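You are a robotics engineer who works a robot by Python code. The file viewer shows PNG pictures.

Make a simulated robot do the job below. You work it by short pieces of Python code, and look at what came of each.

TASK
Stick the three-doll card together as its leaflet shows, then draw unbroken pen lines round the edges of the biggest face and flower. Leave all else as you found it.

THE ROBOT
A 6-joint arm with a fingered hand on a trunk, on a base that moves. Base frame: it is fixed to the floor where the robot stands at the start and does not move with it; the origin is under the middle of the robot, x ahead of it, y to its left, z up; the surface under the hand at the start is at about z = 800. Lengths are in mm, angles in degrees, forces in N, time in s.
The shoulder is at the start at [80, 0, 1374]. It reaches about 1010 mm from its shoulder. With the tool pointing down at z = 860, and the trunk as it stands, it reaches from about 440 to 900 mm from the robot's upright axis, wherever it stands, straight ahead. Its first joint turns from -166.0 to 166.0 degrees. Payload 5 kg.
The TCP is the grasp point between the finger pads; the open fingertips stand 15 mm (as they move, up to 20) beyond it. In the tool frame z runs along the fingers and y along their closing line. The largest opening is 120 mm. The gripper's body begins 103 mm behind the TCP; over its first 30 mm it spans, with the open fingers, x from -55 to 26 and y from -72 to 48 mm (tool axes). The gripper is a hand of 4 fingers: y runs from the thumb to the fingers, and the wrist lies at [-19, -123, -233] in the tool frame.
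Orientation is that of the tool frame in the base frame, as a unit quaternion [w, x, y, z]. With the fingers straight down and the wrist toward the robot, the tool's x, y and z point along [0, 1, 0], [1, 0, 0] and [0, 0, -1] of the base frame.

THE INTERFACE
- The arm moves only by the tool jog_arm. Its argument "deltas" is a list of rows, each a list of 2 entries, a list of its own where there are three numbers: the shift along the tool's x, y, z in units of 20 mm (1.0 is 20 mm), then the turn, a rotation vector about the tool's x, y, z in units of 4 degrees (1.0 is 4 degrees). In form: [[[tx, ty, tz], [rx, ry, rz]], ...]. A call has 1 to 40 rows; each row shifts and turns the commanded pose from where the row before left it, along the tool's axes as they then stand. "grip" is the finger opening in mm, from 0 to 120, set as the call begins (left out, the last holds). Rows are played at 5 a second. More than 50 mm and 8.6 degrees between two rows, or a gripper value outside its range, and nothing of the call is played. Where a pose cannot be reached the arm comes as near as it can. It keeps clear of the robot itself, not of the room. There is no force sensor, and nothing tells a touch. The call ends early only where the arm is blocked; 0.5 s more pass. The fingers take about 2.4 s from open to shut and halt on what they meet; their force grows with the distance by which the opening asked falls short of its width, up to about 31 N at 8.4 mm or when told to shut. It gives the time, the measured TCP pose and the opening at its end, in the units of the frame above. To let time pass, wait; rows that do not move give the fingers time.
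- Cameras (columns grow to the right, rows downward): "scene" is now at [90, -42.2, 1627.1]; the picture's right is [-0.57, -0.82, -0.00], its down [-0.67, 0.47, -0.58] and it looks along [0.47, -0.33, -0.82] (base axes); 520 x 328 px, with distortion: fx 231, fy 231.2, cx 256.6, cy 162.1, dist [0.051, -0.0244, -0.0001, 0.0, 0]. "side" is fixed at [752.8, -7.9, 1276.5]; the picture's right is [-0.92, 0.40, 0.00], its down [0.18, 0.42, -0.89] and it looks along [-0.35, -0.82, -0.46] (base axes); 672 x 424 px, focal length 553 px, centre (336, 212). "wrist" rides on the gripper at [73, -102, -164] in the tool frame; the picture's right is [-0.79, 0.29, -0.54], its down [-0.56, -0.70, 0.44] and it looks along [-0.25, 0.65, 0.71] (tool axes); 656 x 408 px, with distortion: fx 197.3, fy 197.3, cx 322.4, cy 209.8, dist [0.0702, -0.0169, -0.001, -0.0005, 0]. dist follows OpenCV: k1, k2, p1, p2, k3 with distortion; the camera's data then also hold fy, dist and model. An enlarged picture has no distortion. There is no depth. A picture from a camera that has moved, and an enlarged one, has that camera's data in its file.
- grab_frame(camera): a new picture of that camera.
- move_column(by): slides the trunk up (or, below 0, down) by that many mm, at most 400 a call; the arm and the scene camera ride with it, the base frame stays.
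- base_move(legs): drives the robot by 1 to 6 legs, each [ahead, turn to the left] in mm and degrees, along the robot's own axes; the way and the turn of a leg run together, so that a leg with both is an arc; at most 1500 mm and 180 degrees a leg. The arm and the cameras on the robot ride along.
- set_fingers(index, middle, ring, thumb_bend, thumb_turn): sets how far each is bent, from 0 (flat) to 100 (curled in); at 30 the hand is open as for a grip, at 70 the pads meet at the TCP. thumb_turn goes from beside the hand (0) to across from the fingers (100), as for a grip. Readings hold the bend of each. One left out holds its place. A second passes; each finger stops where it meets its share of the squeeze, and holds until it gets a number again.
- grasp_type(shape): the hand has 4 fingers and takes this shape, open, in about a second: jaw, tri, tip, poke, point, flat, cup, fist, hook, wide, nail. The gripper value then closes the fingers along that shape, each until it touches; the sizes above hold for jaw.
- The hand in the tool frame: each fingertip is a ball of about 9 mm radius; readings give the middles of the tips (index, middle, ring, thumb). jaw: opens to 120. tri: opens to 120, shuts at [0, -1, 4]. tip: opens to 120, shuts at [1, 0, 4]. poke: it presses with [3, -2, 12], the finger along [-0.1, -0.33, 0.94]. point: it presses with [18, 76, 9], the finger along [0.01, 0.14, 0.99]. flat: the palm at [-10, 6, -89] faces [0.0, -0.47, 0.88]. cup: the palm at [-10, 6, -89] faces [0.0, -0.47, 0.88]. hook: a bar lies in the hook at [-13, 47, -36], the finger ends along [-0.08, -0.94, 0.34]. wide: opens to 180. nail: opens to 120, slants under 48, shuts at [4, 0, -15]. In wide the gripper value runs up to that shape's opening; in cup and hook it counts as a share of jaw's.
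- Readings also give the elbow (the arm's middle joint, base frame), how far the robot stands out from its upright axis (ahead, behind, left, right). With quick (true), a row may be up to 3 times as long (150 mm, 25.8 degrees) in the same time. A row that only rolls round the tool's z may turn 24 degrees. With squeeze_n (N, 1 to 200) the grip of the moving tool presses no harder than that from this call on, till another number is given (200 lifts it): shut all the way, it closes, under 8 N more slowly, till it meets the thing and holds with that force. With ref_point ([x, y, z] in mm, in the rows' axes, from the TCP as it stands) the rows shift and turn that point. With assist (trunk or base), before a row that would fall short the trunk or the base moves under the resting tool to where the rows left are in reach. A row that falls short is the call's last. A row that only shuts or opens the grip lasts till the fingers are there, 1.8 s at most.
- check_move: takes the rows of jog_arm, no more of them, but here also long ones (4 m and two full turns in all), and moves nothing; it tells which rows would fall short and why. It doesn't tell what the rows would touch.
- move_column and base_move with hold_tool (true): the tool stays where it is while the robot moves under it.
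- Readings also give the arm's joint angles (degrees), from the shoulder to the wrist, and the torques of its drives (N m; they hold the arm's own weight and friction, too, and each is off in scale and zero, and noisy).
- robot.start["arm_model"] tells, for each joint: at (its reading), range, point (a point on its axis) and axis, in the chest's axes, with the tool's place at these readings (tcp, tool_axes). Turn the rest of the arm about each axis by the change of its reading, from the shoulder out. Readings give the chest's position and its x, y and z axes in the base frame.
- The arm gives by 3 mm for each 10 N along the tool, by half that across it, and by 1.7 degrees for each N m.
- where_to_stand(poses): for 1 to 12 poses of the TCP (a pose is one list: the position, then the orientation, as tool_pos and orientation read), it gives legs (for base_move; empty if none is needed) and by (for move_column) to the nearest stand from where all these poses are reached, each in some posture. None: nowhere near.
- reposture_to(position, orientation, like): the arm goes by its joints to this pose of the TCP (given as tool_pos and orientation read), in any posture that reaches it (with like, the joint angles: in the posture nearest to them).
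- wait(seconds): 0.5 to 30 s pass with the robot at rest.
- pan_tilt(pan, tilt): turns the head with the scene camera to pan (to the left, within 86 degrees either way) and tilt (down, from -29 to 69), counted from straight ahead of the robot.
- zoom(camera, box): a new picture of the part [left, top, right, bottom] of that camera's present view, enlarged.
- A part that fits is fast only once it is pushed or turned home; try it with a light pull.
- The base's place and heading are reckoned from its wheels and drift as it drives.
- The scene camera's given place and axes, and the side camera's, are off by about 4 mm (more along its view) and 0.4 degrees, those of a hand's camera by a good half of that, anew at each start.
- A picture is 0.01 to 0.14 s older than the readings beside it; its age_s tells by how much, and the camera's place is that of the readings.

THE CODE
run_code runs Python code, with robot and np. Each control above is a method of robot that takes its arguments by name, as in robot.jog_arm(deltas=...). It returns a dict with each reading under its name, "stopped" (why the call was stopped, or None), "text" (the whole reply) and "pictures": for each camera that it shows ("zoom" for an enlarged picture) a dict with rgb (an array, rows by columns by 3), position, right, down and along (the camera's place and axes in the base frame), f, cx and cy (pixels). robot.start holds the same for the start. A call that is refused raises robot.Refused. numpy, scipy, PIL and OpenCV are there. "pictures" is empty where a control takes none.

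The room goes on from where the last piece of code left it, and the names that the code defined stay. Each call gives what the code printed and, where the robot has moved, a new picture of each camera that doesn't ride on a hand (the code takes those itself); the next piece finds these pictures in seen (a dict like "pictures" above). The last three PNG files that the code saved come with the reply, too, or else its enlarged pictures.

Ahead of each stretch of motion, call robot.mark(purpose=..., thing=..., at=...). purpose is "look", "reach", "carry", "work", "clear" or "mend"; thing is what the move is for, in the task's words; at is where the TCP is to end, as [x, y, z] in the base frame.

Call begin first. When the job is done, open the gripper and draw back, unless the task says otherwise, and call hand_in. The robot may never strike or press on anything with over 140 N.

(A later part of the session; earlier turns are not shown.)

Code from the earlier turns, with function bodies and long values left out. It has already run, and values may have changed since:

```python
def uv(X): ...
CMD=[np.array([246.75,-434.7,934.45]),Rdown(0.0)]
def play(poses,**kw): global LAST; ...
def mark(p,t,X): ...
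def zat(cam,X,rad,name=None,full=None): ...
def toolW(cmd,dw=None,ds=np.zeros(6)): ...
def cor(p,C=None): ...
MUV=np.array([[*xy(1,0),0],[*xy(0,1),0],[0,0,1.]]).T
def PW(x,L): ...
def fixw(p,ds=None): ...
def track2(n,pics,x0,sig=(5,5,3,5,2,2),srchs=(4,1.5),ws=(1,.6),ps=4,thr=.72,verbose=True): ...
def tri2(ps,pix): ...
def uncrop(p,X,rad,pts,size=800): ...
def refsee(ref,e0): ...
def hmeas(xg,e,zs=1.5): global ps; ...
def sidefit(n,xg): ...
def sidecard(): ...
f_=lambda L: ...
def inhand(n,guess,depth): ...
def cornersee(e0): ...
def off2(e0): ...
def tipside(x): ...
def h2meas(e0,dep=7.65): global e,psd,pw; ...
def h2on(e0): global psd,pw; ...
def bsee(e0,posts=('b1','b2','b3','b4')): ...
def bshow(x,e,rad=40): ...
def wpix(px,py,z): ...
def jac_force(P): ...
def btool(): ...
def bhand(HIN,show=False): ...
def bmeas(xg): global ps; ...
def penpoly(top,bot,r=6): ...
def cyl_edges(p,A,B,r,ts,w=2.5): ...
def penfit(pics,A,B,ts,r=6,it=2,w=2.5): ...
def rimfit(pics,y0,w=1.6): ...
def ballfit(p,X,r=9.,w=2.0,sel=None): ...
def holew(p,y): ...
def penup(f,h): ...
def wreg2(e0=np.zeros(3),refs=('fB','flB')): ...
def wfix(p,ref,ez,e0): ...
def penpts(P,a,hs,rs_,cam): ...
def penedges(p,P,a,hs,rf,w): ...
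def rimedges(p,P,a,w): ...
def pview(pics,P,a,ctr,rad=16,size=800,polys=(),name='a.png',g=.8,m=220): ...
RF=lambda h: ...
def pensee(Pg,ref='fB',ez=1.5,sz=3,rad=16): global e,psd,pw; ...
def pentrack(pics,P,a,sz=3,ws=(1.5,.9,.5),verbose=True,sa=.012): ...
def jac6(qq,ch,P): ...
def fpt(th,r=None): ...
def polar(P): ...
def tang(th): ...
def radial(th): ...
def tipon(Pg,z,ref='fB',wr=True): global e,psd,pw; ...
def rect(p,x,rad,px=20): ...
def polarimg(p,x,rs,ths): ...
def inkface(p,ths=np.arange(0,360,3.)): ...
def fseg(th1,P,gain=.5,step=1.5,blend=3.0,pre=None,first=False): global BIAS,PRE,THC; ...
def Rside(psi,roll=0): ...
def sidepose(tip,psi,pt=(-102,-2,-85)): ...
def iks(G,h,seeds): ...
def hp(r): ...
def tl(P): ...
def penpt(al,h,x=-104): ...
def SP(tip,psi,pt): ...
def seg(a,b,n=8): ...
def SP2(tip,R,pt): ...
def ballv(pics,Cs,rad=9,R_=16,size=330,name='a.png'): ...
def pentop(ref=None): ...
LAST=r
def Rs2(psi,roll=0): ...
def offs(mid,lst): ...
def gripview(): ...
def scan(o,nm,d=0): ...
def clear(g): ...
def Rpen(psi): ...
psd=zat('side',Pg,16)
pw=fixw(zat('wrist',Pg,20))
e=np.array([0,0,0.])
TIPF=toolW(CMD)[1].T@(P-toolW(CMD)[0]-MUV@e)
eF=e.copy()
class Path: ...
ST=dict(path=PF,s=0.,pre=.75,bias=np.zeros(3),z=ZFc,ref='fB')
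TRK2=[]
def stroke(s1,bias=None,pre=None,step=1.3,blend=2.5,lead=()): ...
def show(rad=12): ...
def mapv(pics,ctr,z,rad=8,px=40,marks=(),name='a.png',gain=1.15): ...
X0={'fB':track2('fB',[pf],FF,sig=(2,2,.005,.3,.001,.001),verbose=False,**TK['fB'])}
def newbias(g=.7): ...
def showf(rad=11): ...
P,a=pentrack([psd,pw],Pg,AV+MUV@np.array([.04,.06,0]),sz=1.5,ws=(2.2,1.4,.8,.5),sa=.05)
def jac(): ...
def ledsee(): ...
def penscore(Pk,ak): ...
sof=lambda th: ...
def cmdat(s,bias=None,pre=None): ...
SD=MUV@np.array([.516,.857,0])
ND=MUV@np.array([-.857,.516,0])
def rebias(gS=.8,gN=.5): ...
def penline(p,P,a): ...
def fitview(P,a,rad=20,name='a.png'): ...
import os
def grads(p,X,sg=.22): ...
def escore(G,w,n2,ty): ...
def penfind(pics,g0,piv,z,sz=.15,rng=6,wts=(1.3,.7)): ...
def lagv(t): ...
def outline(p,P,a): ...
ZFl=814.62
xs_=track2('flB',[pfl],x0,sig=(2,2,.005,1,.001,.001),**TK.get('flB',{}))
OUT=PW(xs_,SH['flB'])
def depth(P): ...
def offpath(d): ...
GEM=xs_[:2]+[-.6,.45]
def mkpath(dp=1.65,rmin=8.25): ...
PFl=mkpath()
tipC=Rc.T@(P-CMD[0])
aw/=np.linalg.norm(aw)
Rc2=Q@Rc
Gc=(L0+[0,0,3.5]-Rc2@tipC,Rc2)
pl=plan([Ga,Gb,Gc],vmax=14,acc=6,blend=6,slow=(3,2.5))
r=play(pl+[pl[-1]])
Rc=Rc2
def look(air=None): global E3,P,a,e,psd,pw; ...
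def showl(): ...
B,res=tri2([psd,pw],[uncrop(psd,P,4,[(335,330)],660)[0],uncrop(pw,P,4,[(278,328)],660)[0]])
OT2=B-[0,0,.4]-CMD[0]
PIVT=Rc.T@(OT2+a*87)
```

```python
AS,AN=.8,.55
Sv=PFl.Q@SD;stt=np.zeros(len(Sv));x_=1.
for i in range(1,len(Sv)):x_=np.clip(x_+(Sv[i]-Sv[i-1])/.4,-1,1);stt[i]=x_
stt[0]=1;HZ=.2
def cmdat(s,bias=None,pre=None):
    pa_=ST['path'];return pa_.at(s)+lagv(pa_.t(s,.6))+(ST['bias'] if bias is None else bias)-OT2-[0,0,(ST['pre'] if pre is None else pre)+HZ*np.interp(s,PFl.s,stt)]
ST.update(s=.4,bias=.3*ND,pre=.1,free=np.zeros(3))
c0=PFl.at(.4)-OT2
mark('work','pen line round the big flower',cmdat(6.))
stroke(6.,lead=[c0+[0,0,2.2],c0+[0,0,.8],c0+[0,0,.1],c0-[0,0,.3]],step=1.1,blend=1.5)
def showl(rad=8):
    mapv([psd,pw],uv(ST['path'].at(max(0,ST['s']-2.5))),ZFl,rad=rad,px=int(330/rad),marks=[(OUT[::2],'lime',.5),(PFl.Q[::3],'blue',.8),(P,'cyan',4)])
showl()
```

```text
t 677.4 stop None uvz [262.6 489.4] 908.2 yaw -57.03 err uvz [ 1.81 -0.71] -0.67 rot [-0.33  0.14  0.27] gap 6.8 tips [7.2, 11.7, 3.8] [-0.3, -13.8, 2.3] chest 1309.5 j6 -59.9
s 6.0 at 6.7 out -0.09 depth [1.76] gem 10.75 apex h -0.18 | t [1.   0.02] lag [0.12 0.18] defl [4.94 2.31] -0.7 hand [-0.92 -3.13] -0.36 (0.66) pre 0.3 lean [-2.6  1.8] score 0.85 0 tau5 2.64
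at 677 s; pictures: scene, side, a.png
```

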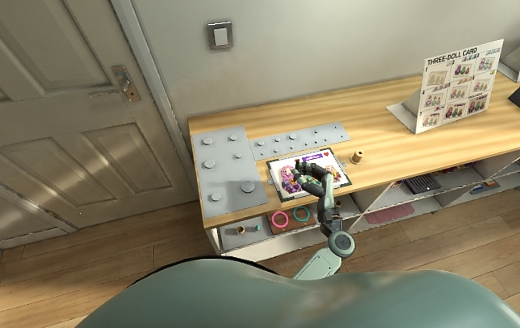

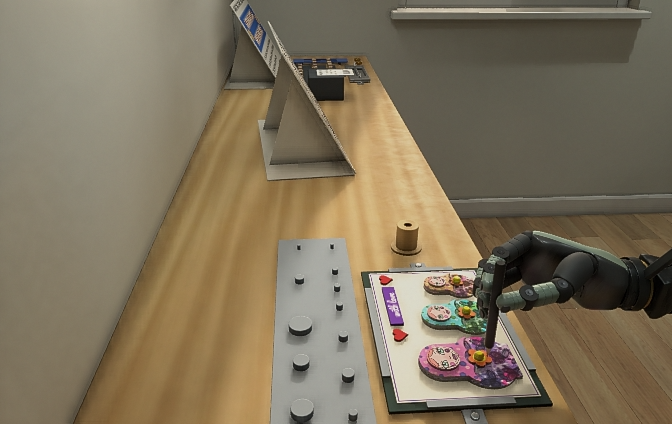

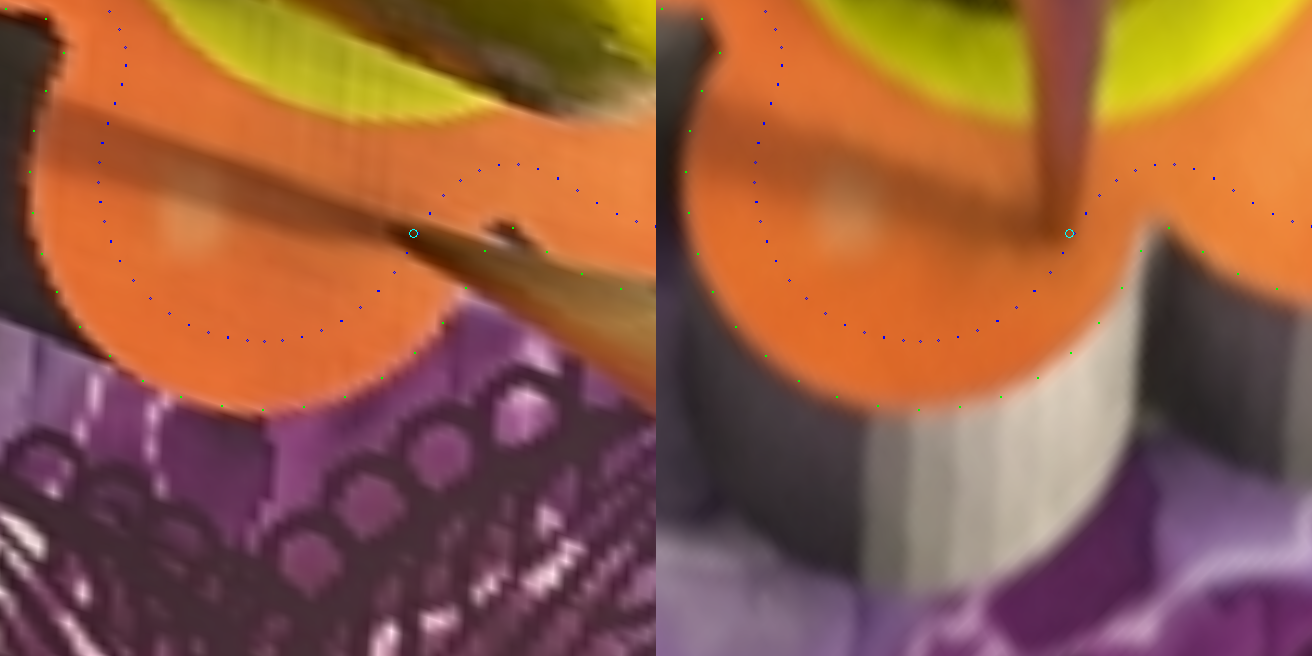

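```python
Pk,ak,s1,s2=penfind([psd,pw],P,CMD[0]+CMD[1]@PIVT,ZFl,sz=1.,rng=1.5);print(uv(Pk-P),Pk[2]-ZFl,s1)
pview([psd,pw],P,a,P,rad=4,size=660,name='a.png',g=.9,m=250)
```

```text
[ 0. -0.] -0.18158456782248322 0.8471430577109614
at 677 s; pictures: a.png
```

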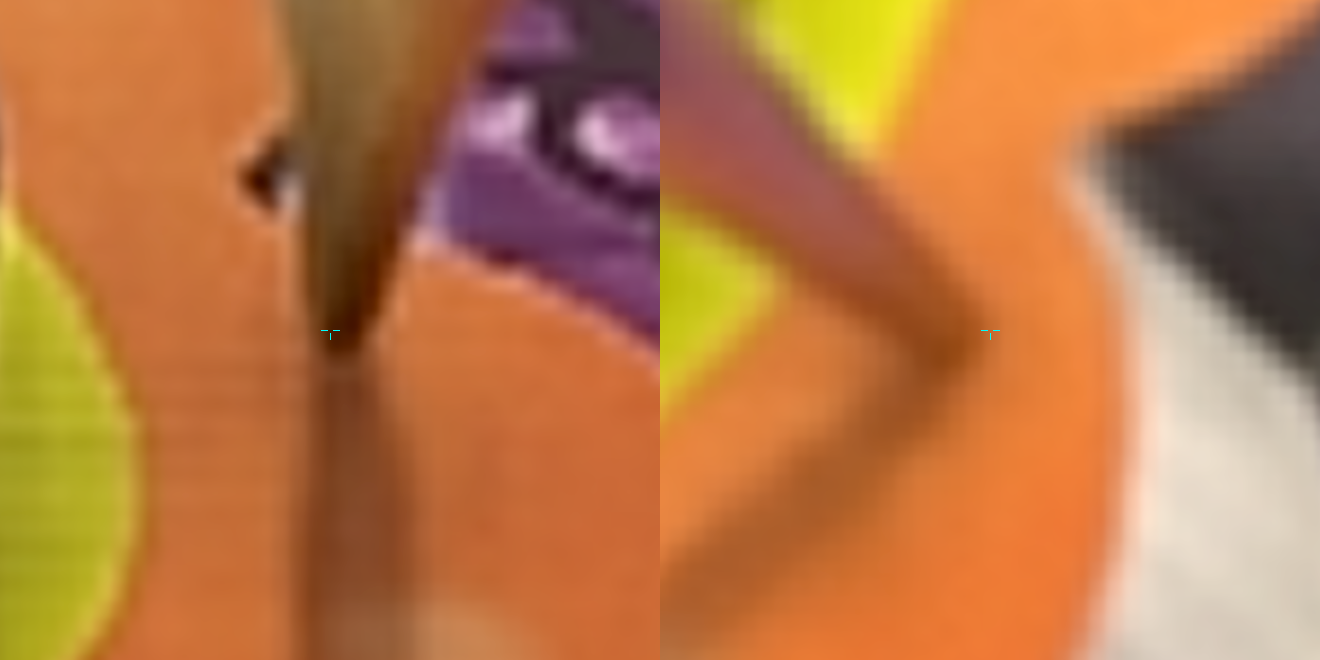

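```python
PCOR=MUV@np.array([-.35,.05,0])
def look(air=None):
    global psd,pw,e,P,a,E3,P0f
    pa_=ST['path'];car=CMD[0]+OT2;Pg=car-ST['free'];Pg[2]=ST['z']-.35 if air is None else ST['z']+air
    psd=zat('side',Pg+[0,0,8],16);pw=zat('wrist',Pg+[0,0,3],20)
    x0=X0[ST['ref']];q=fixw(pw);y=x0.copy();y[:2]-=e[:2];dw=MUV.T@(PW(x0,(0,0))-cor(q)['position']);ST['dw']=dw/dw[2]
    for _ in range(2):y=track2(ST['ref'],[q],y,sig=(5,5,.01,.5,.001,.001),verbose=False,srchs=(),ws=(1.6,1.2,.8,.5));y[3]=x0[3]+np.clip(y[3]-x0[3],-.8,.8)
    e=np.r_[x0[:2]-y[:2],0];E3,rs,_=ledsee();fixw(pw,np.r_[MUV@e,0,0,0])
    P0f,a,sc_,s2=penfind([psd,pw],Pg,CMD[0]+CMD[1]@PIVT,Pg[2],sz=.25 if air is None else 1.,rng=4.5 if air is None else 3);P=P0f+PCOR
    s_,nerr=pa_.loc(P,ST['s'],ST['win']);lg=car-P;T=toolW(CMD);df=T[1]@(T[1].T@(P-T[0]-MUV@E3)-TIPF);t=pa_.t(s_);SN=lambda v:np.round([v@SD,v@ND],2)
    print('s',round(ST['s'],1),'at',round(s_,2),'out',round(nerr,2),'depth',depth(P).round(2),'gem',np.linalg.norm(uv(P)-GEM).round(2),'apex h',round(P[2]-ST['z'],2),'| t',SN(t),'lag',SN(lg),'model',SN(lagv(pa_.t(ST['s'],.6))+ST['bias']),'defl',SN(df),round(df[2],2),'hand',SN(MUV@E3),round(E3[2],2),'('+str(round(rs,2))+') pre',round(ST['z']-car[2],2),'lean',np.degrees(uv(a)).round(1),'score',round(sc_,2),round(s2,2),'tau5',LAST['joint torques'][4])
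    TRK2.append(dict(s=ST['s'],at=s_,out=nerr,P=P.copy(),lg=lg,t=t,df=df,e=e-eF,E3=E3.copy(),pre=ST['z']-car[2],cmd=CMD[0].copy(),R=CMD[1].copy(),a=a.copy()));ST['free']=lg*[1,1,0];return s_,nerr
look()
ST.update(s=6.6,bias=.1*SD+.0*ND,pre=.5)
mark('work','pen line round the big flower',cmdat(12.))
stroke(12.,lead=[CMD[0]-[0,0,.4]],step=1.,blend=1.2);showl()
```

```text
s 6.0 at 6.5 out -0.67 depth [2.34] gem 10.58 apex h -0.34 | t [1.   0.01] lag [ 0.3  -0.39] model [0.8  0.28] defl [4.76 2.88] -0.88 hand [-0.92 -3.13] -0.36 (0.66) pre 0.3 lean [-1.7  1.5] score 0.84 0 tau5 2.64
t 679.2 stop None uvz [266.68 491.67] 907.9 yaw -57.03 err uvz [0.85 1.17] -0.58 rot [-0.33  0.14  0.27] gap 6.9 tips [7.2, 11.7, 3.8] [-0.3, -13.8, 2.3] chest 1309.5 j6 -60.1
s 12.0 at 11.9 out -0.73 depth [2.41] gem 10.84 apex h -0.32 | t [-0.01 -1.  ] lag [-0.63 -0.66] model [ 0.11 -0.55] defl [4.33 3.13] -0.59 hand [ 0.44 -3.11] -0.21 (0.32) pre 0.69 lean [-1.3  1.7] score 0.93 0 tau5 2.65
at 679 s; pictures: scene, side, a.png
```

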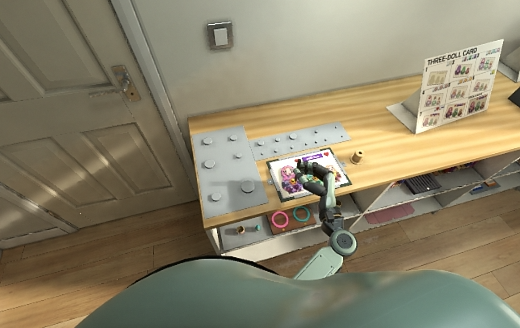

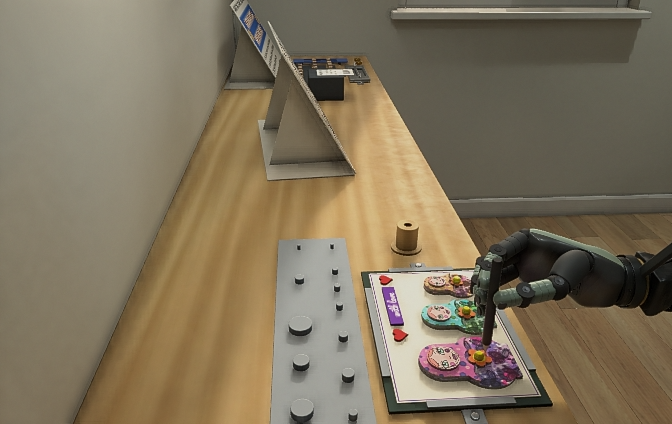

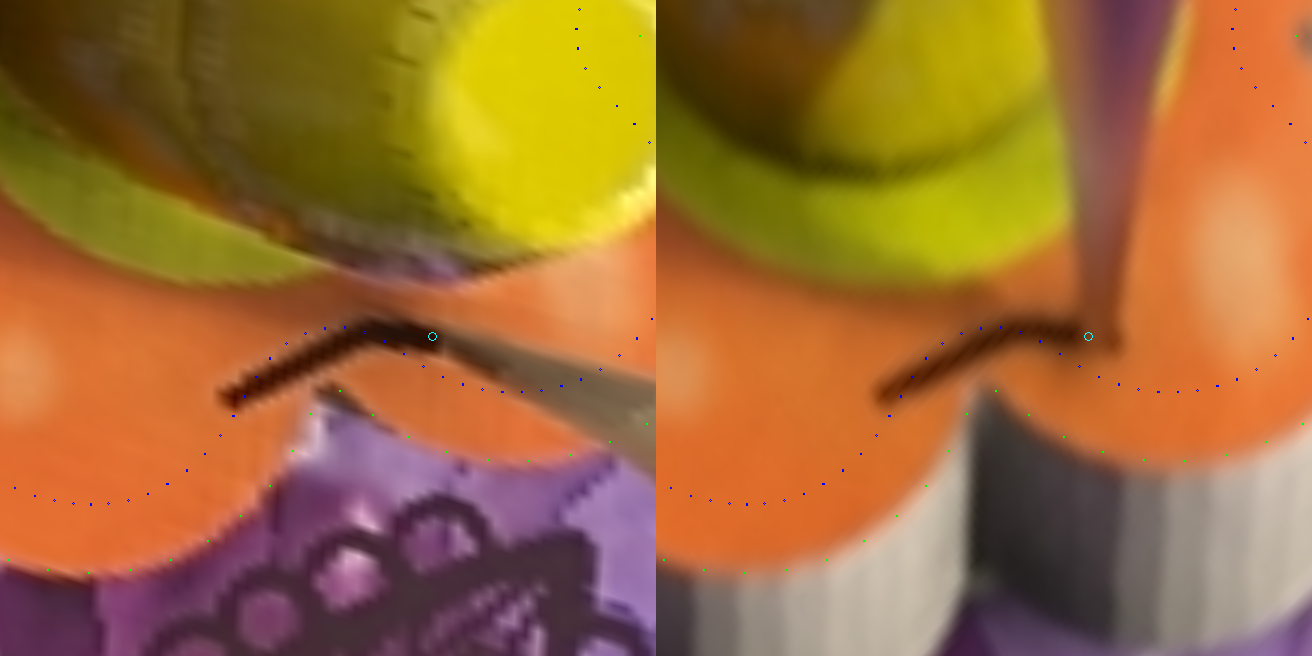

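```python
PCOR=MUV@np.array([-.15,0,0]);AS=1.15
ST.update(s=12.,bias=-.6*SD+.05*ND)
mark('work','pen line round the big flower',cmdat(21.))
stroke(21.,step=1.1,blend=1.5);showl()
```

```text
t 681.4 stop None uvz [272.29 495.02] 908.3 yaw -57.03 err uvz [0.92 0.24] -0.17 rot [-0.33  0.14  0.27] gap 6.8 tips [7.2, 11.7, 3.8] [-0.3, -13.8, 2.3] chest 1309.5 j6 -59.9
s 21.0 at 21.45 out -0.47 depth [2.17] gem 12.59 apex h 0.09 | t [0.72 0.69] lag [ 0.3  -0.25] model [0.32 0.38] defl [3.91 2.75] -0.73 hand [-0.06 -3.12] 0.37 (0.17) pre 0.7 lean [-1.6  1.8] score 0.77 0.62 tau5 2.57
at 681 s; pictures: scene, side, a.png
```

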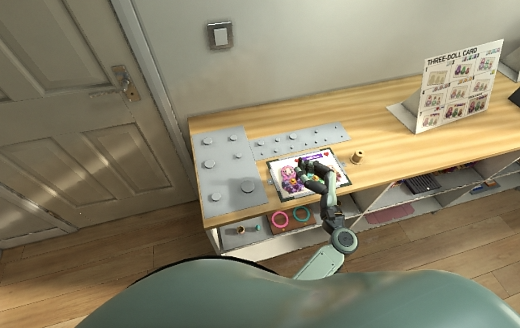

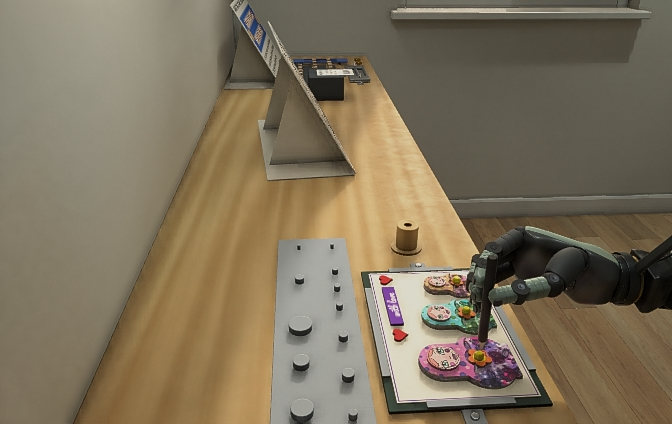

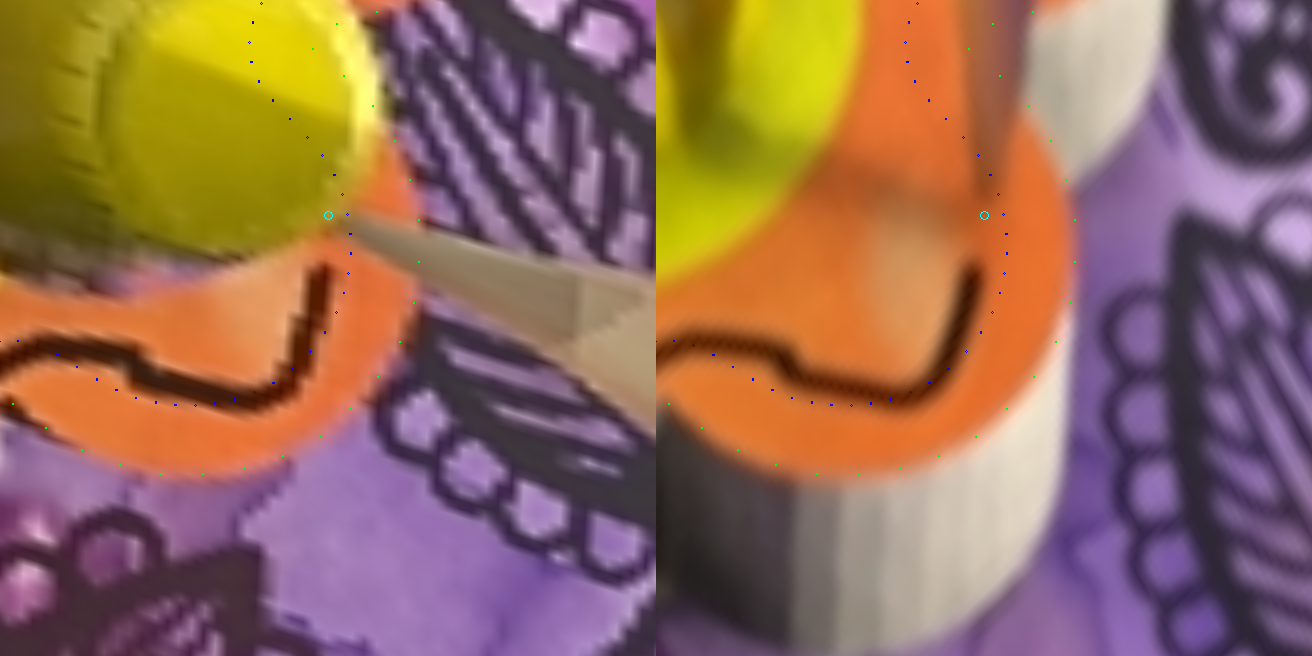

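```python
d=MUV@np.array([-.3,-2.6,0]);c=CMD[0].copy()
mark('mend','pen line round the big flower',c+d-[0,0,.4])
play([(c+d*.5-[0,0,.15],Rc),(c+d-[0,0,.4],Rc),(c+d-[0,0,.4],Rc)]);ST['s']=19.5;look();showl()
```

```text
t 682.3 stop None uvz [271.99 492.26] 907.1 yaw -57.11 err uvz [0.91 0.08] -0.97 rot [-0.42  0.13  0.19] gap 6.8 tips [7.2, 11.7, 3.8] [-0.3, -13.8, 2.3] chest 1309.5 j6 -60.1
s 19.5 at 20.05 out -0.8 depth [2.51] gem 12.95 apex h -0.5 | t [0.92 0.39] lag [-0.95 -0.98] model [0.51 0.19] defl [4.81 3.07] -0.63 hand [ 0.29 -2.72] 0.08 (0.14) pre 1.1 lean [-1.5  1.1] score 0.77 0.69 tau5 2.66
at 682 s; pictures: scene, side, a.png
```

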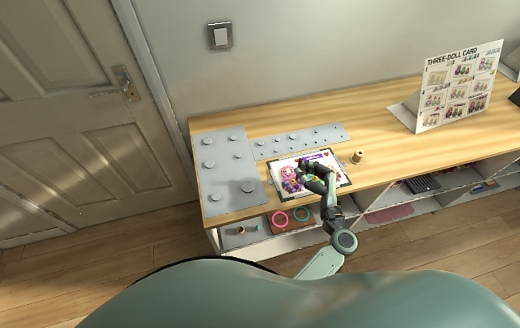

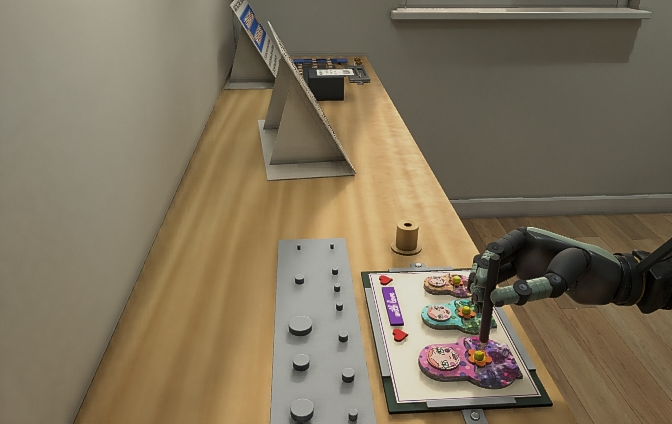

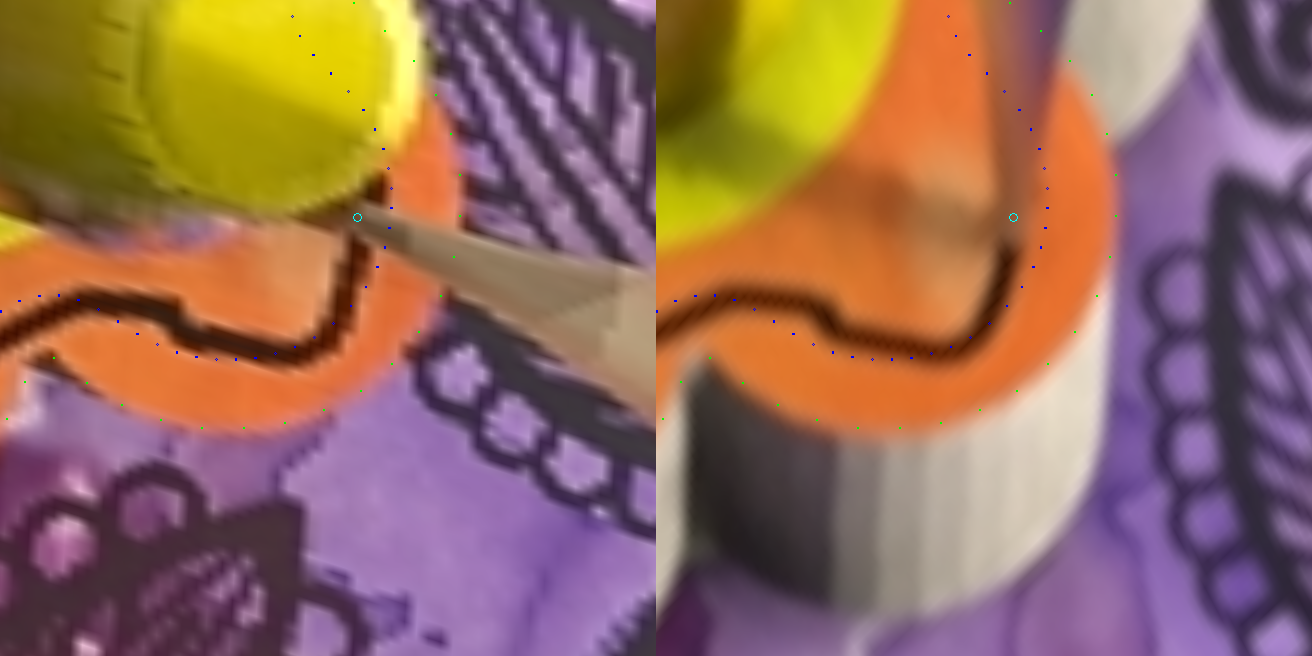

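```python
Nv=PFl.Q@ND;stn=np.zeros(len(Nv));x_=-1.
for i in range(1,len(Nv)):x_=np.clip(x_+(Nv[i]-Nv[i-1])/.6,-1,1);stn[i]=x_
stn[0]=-1;HN=.17
def cmdat(s,bias=None,pre=None):
    pa_=ST['path'];return pa_.at(s)+lagv(pa_.t(s,.6))+(ST['bias'] if bias is None else bias)-OT2-[0,0,(ST['pre'] if pre is None else pre)+HZ*np.interp(s,PFl.s,stt)+HN*np.interp(s,PFl.s,stn)]
AN=.5;ST.update(s=20.1,bias=-.35*SD-.4*ND,pre=.82)
mark('work','pen line round the big flower',cmdat(27.))
stroke(27.,step=1.1,blend=2);showl()
```

```text
t 684.4 stop None uvz [270.93 499.52] 907.2 yaw -57.03 err uvz [ 1.03 -0.52] -0.78 rot [-0.33  0.14  0.27] gap 6.8 tips [7.2, 11.7, 3.8] [-0.3, -13.8, 2.3] chest 1309.5 j6 -59.1
s 27.0 at 24.7 out 0.46 depth [1.17] gem 10.52 apex h -0.26 | t [0.31 0.95] lag [1.92 1.31] model [ 0.78 -0.31] defl [2.98 1.78] -0.29 hand [-0.76 -3.7 ] 0.07 (0.06) pre 1.19 lean [-2.8  2.7] score 0.68 0 tau5 2.36
at 684 s; pictures: scene, side, a.png
```

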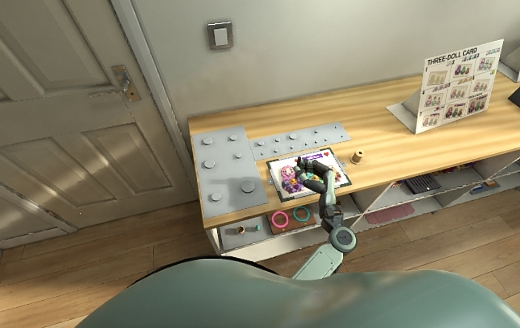

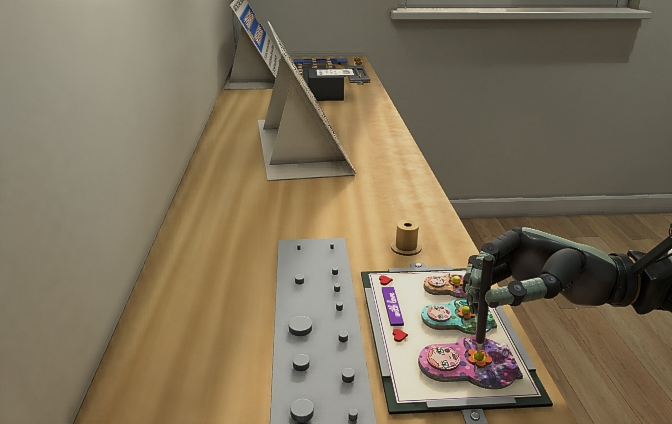

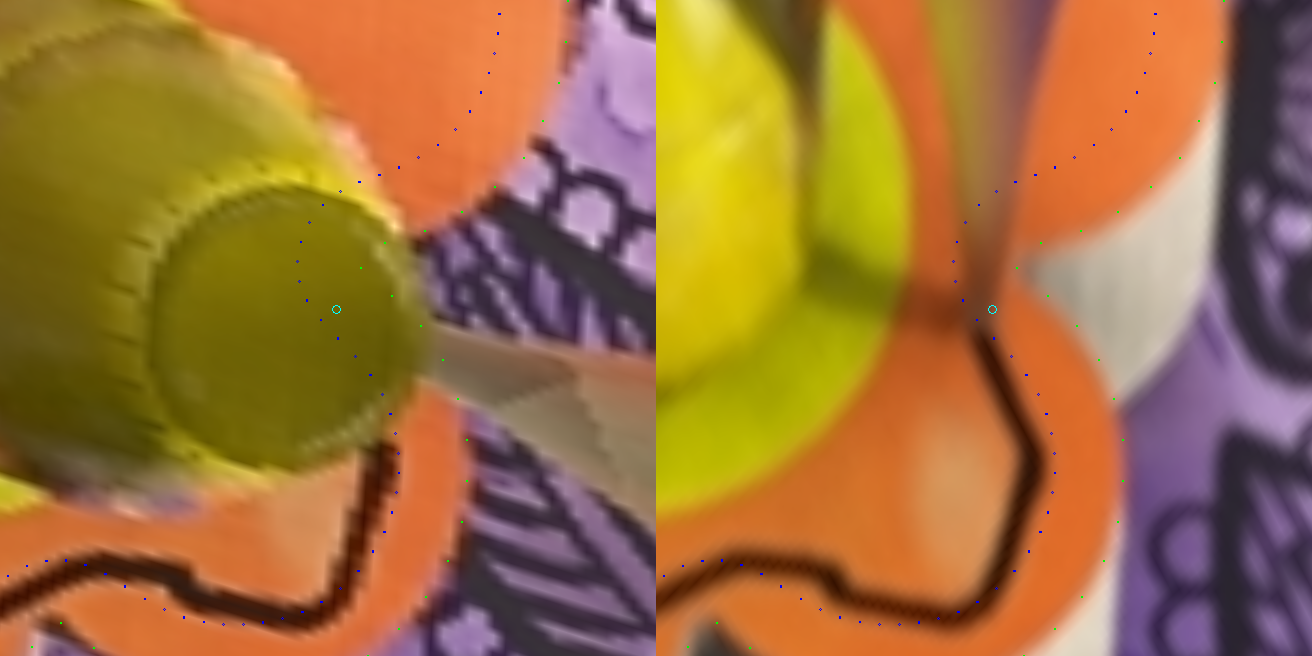

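```python
ST.update(s=24.4,bias=1.5*SD+.35*ND)
print(np.round([(CMD[0]-cmdat(24.4))@v for v in(SD,ND)],2))
mark('work','pen line round the big flower',cmdat(29.5))
stroke(29.5,pre=.72,step=1.,blend=2);showl()
```

```text
[0.62 0.64]
t 685.7 stop None uvz [274.26 502.7 ] 908.0 yaw -57.03 err uvz [ 1.94 -0.4 ] -0.33 rot [-0.33  0.14  0.27] gap 6.9 tips [8.4, 12.1, 3.5] [-0.3, -13.8, 2.3] chest 1309.5 j6 -58.9
s 29.5 at 30.5 out 0.06 depth [1.64] gem 12.16 apex h -0.27 | t [ 0.87 -0.49] lag [1.62 0.66] model [2.41 0.04] defl [3.05 2.51] -0.18 hand [-0.53 -3.78] -0.38 (0.06) pre 0.84 lean [-2.   2.7] score 0.8 0.71 tau5 2.64
at 686 s; pictures: scene, side, a.png
```

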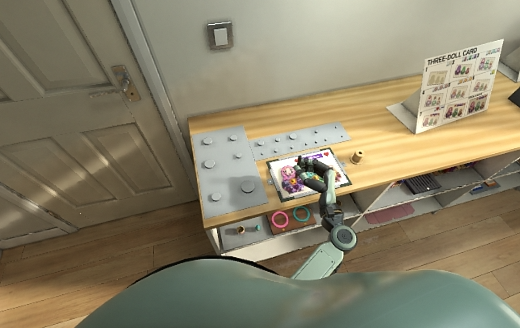

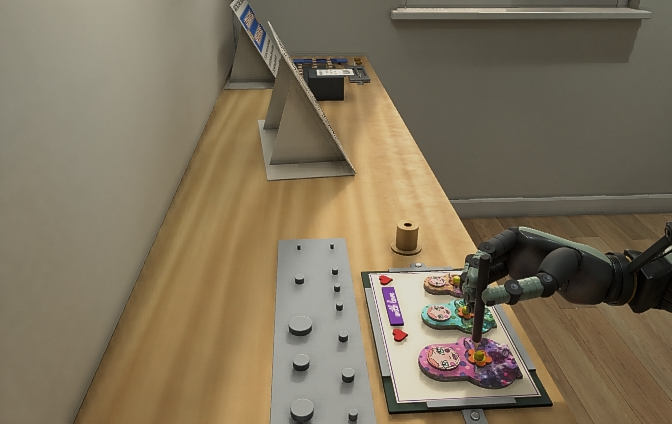

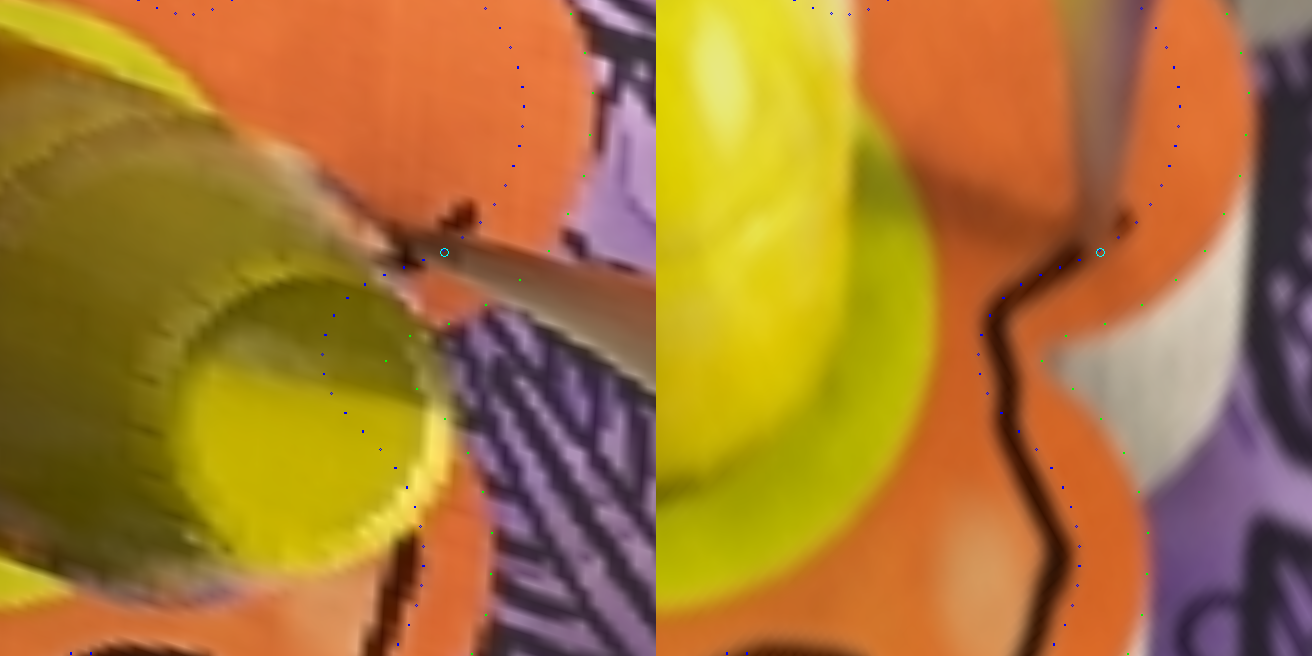

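```python
AN=.35;ST.update(s=30.5,bias=.6*SD+.75*ND)
mark('work','pen line round the big flower',cmdat(39.5))
stroke(39.5,pre=.78,step=1.1,blend=2);showl()
```

```text
t 688.0 stop None uvz [272.77 509.38] 906.3 yaw -57.03 err uvz [ 2.22 -0.  ] -1.76 rot [-0.33  0.14  0.27] gap 6.9 tips [8.4, 12.1, 3.5] [-0.3, -13.8, 2.3] chest 1309.5 j6 -57.9
s 39.5 at 39.2 out 1.15 depth [0.54] gem 14.99 apex h 0.17 | t [-0.14  0.99] lag [-0.83  1.21] model [0.36 1.09] defl [5.08 2.43] -0.33 hand [-0.12 -4.24] 0.48 (0.26) pre 1.1 lean [-2.3  0.5] score 0.72 0.67 tau5 2.81
at 688 s; pictures: scene, side, a.png
```

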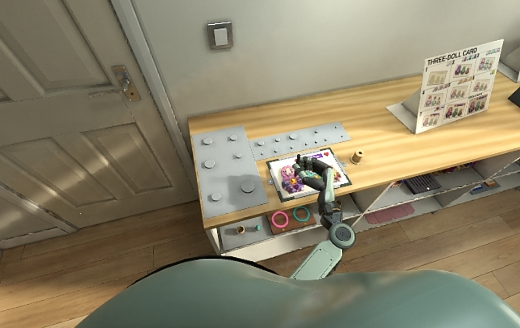

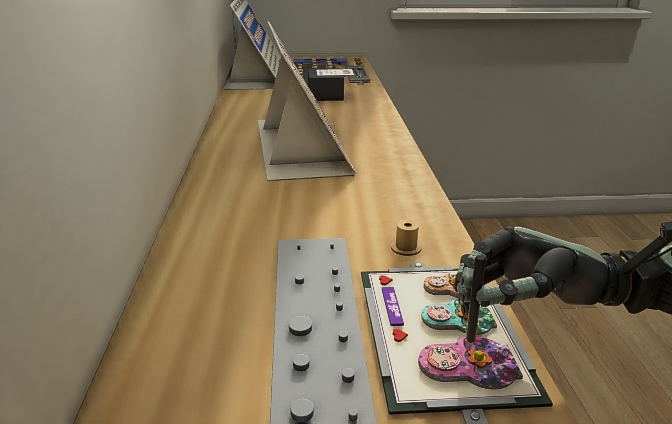

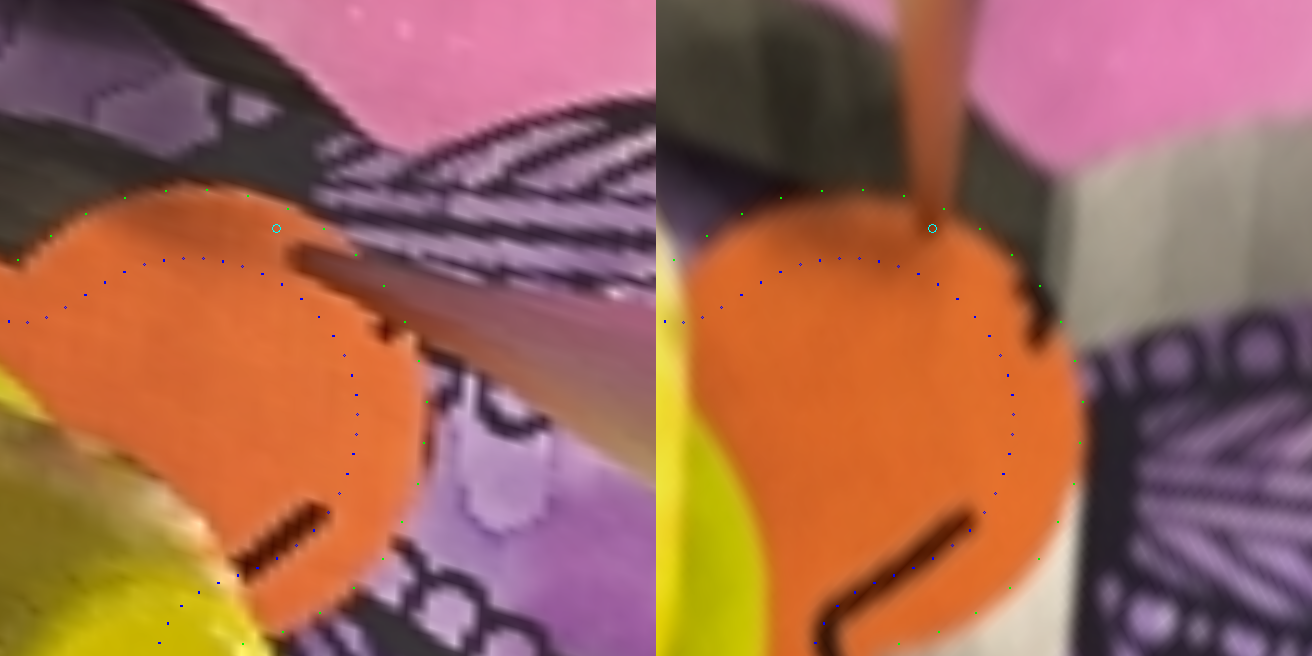

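```python
L0=PFl.at(30.3)+PFl.n(30.3)*-.25;ST['free']=-1.1*SD+.6*ND
tgt=L0+ST['free']-OT2+[0,0,-.1];c=CMD[0].copy()
mark('mend','pen line round the big flower',tgt)
play([(c+[0,0,1.2]+(tgt-c)*.15,Rc),(c+[0,0,1.4]+(tgt-c)*.5,Rc),(tgt+[0,0,.6]+(c-tgt)*.15,Rc),(tgt+[0,0,.2]+(c-tgt)*.03,Rc),(tgt,Rc),(tgt,Rc)])
ST['s']=30.3;look(air=.6);showl()
```

```text
t 689.4 stop None uvz [271.57 501.01] 907.8 yaw -57.03 err uvz [0.91 0.1 ] -1.27 rot [-0.33  0.14  0.27] gap 7.1 tips [8.7, 10.5, 4.0] [-0.3, -13.8, 2.3] chest 1309.5 j6 -59.1
s 30.3 at 33.55 out -1.09 depth [2.8] gem 13.32 apex h -0.02 | t [0.96 0.27] lag [-3.79  0.21] model [1.58 0.57] defl [7.8  3.34] -0.05 hand [ 0.13 -4.15] -1.02 (0.0) pre 0.1 lean [-3.  -0.6] score 0.75 0 tau5 2.58
at 689 s; pictures: scene, side, a.png
```

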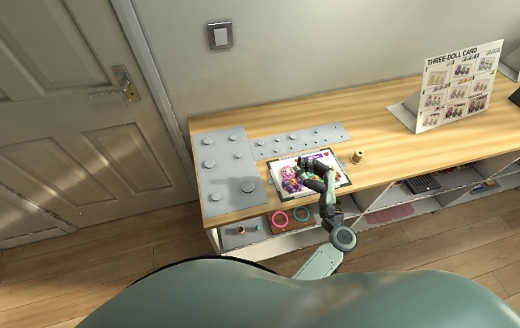

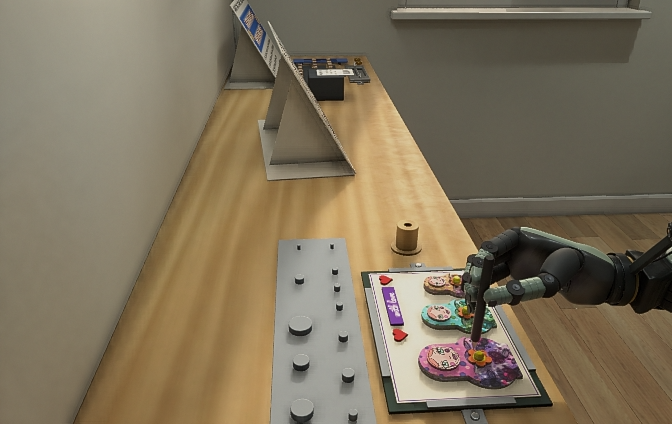

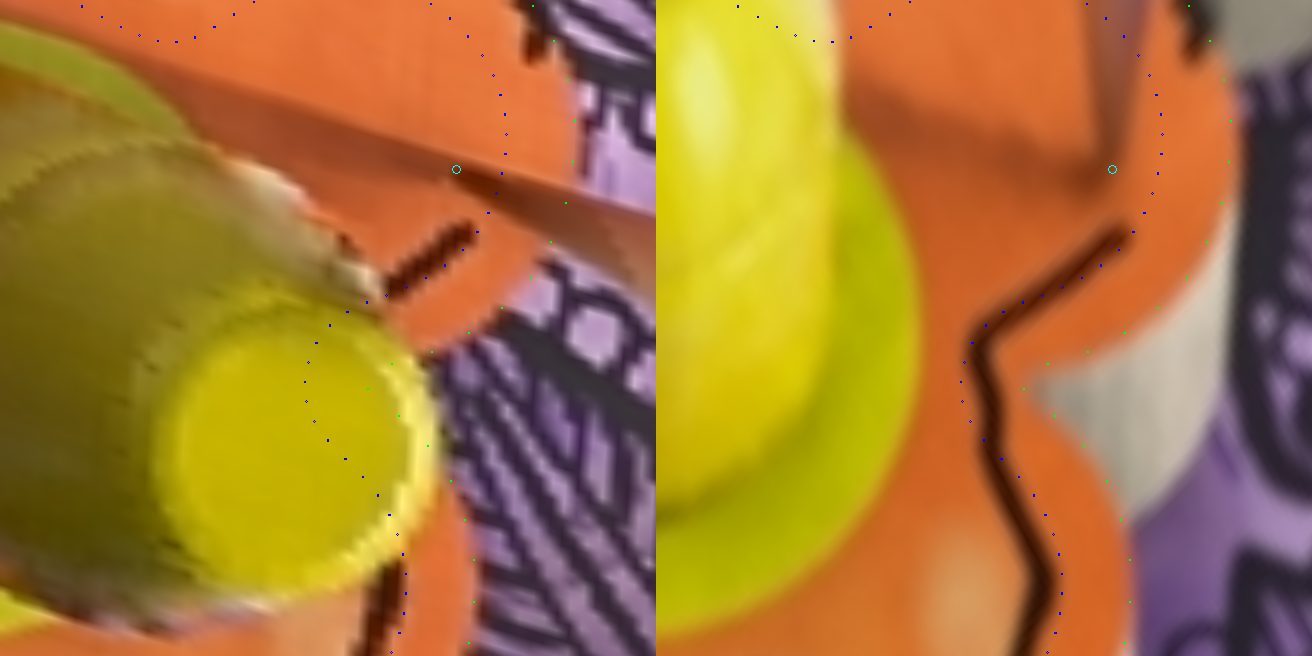

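```python
c=CMD[0].copy();d=-ND*1.4+SD*.3
mark('mend','pen line round the big flower',c+d)
play([(c+d*f-[0,0,.2*f],Rc) for f in(.25,.5,.75,1,1)]);ST['s']=31;look();showl()
```

```text
t 690.5 stop None uvz [274.37 499.98] 907.5 yaw -57.03 err uvz [ 2.35 -0.47] -1.37 rot [-0.33  0.14  0.27] gap 6.6 tips [7.2, 11.4, 3.7] [-0.3, -13.8, 2.3] chest 1309.5 j6 -59.2
s 31 at 30.8 out 1.58 depth [0.13] gem 13.24 apex h -0.23 | t [ 0.9  -0.43] lag [-0.43  1.08] model [1.66 0.62] defl [4.31 2.14] -0.2 hand [ 0.26 -3.82] -0.87 (0.04) pre 0.3 lean [-2.8  2.1] score 0.75 0 tau5 2.61
at 691 s; pictures: scene, side, a.png
```

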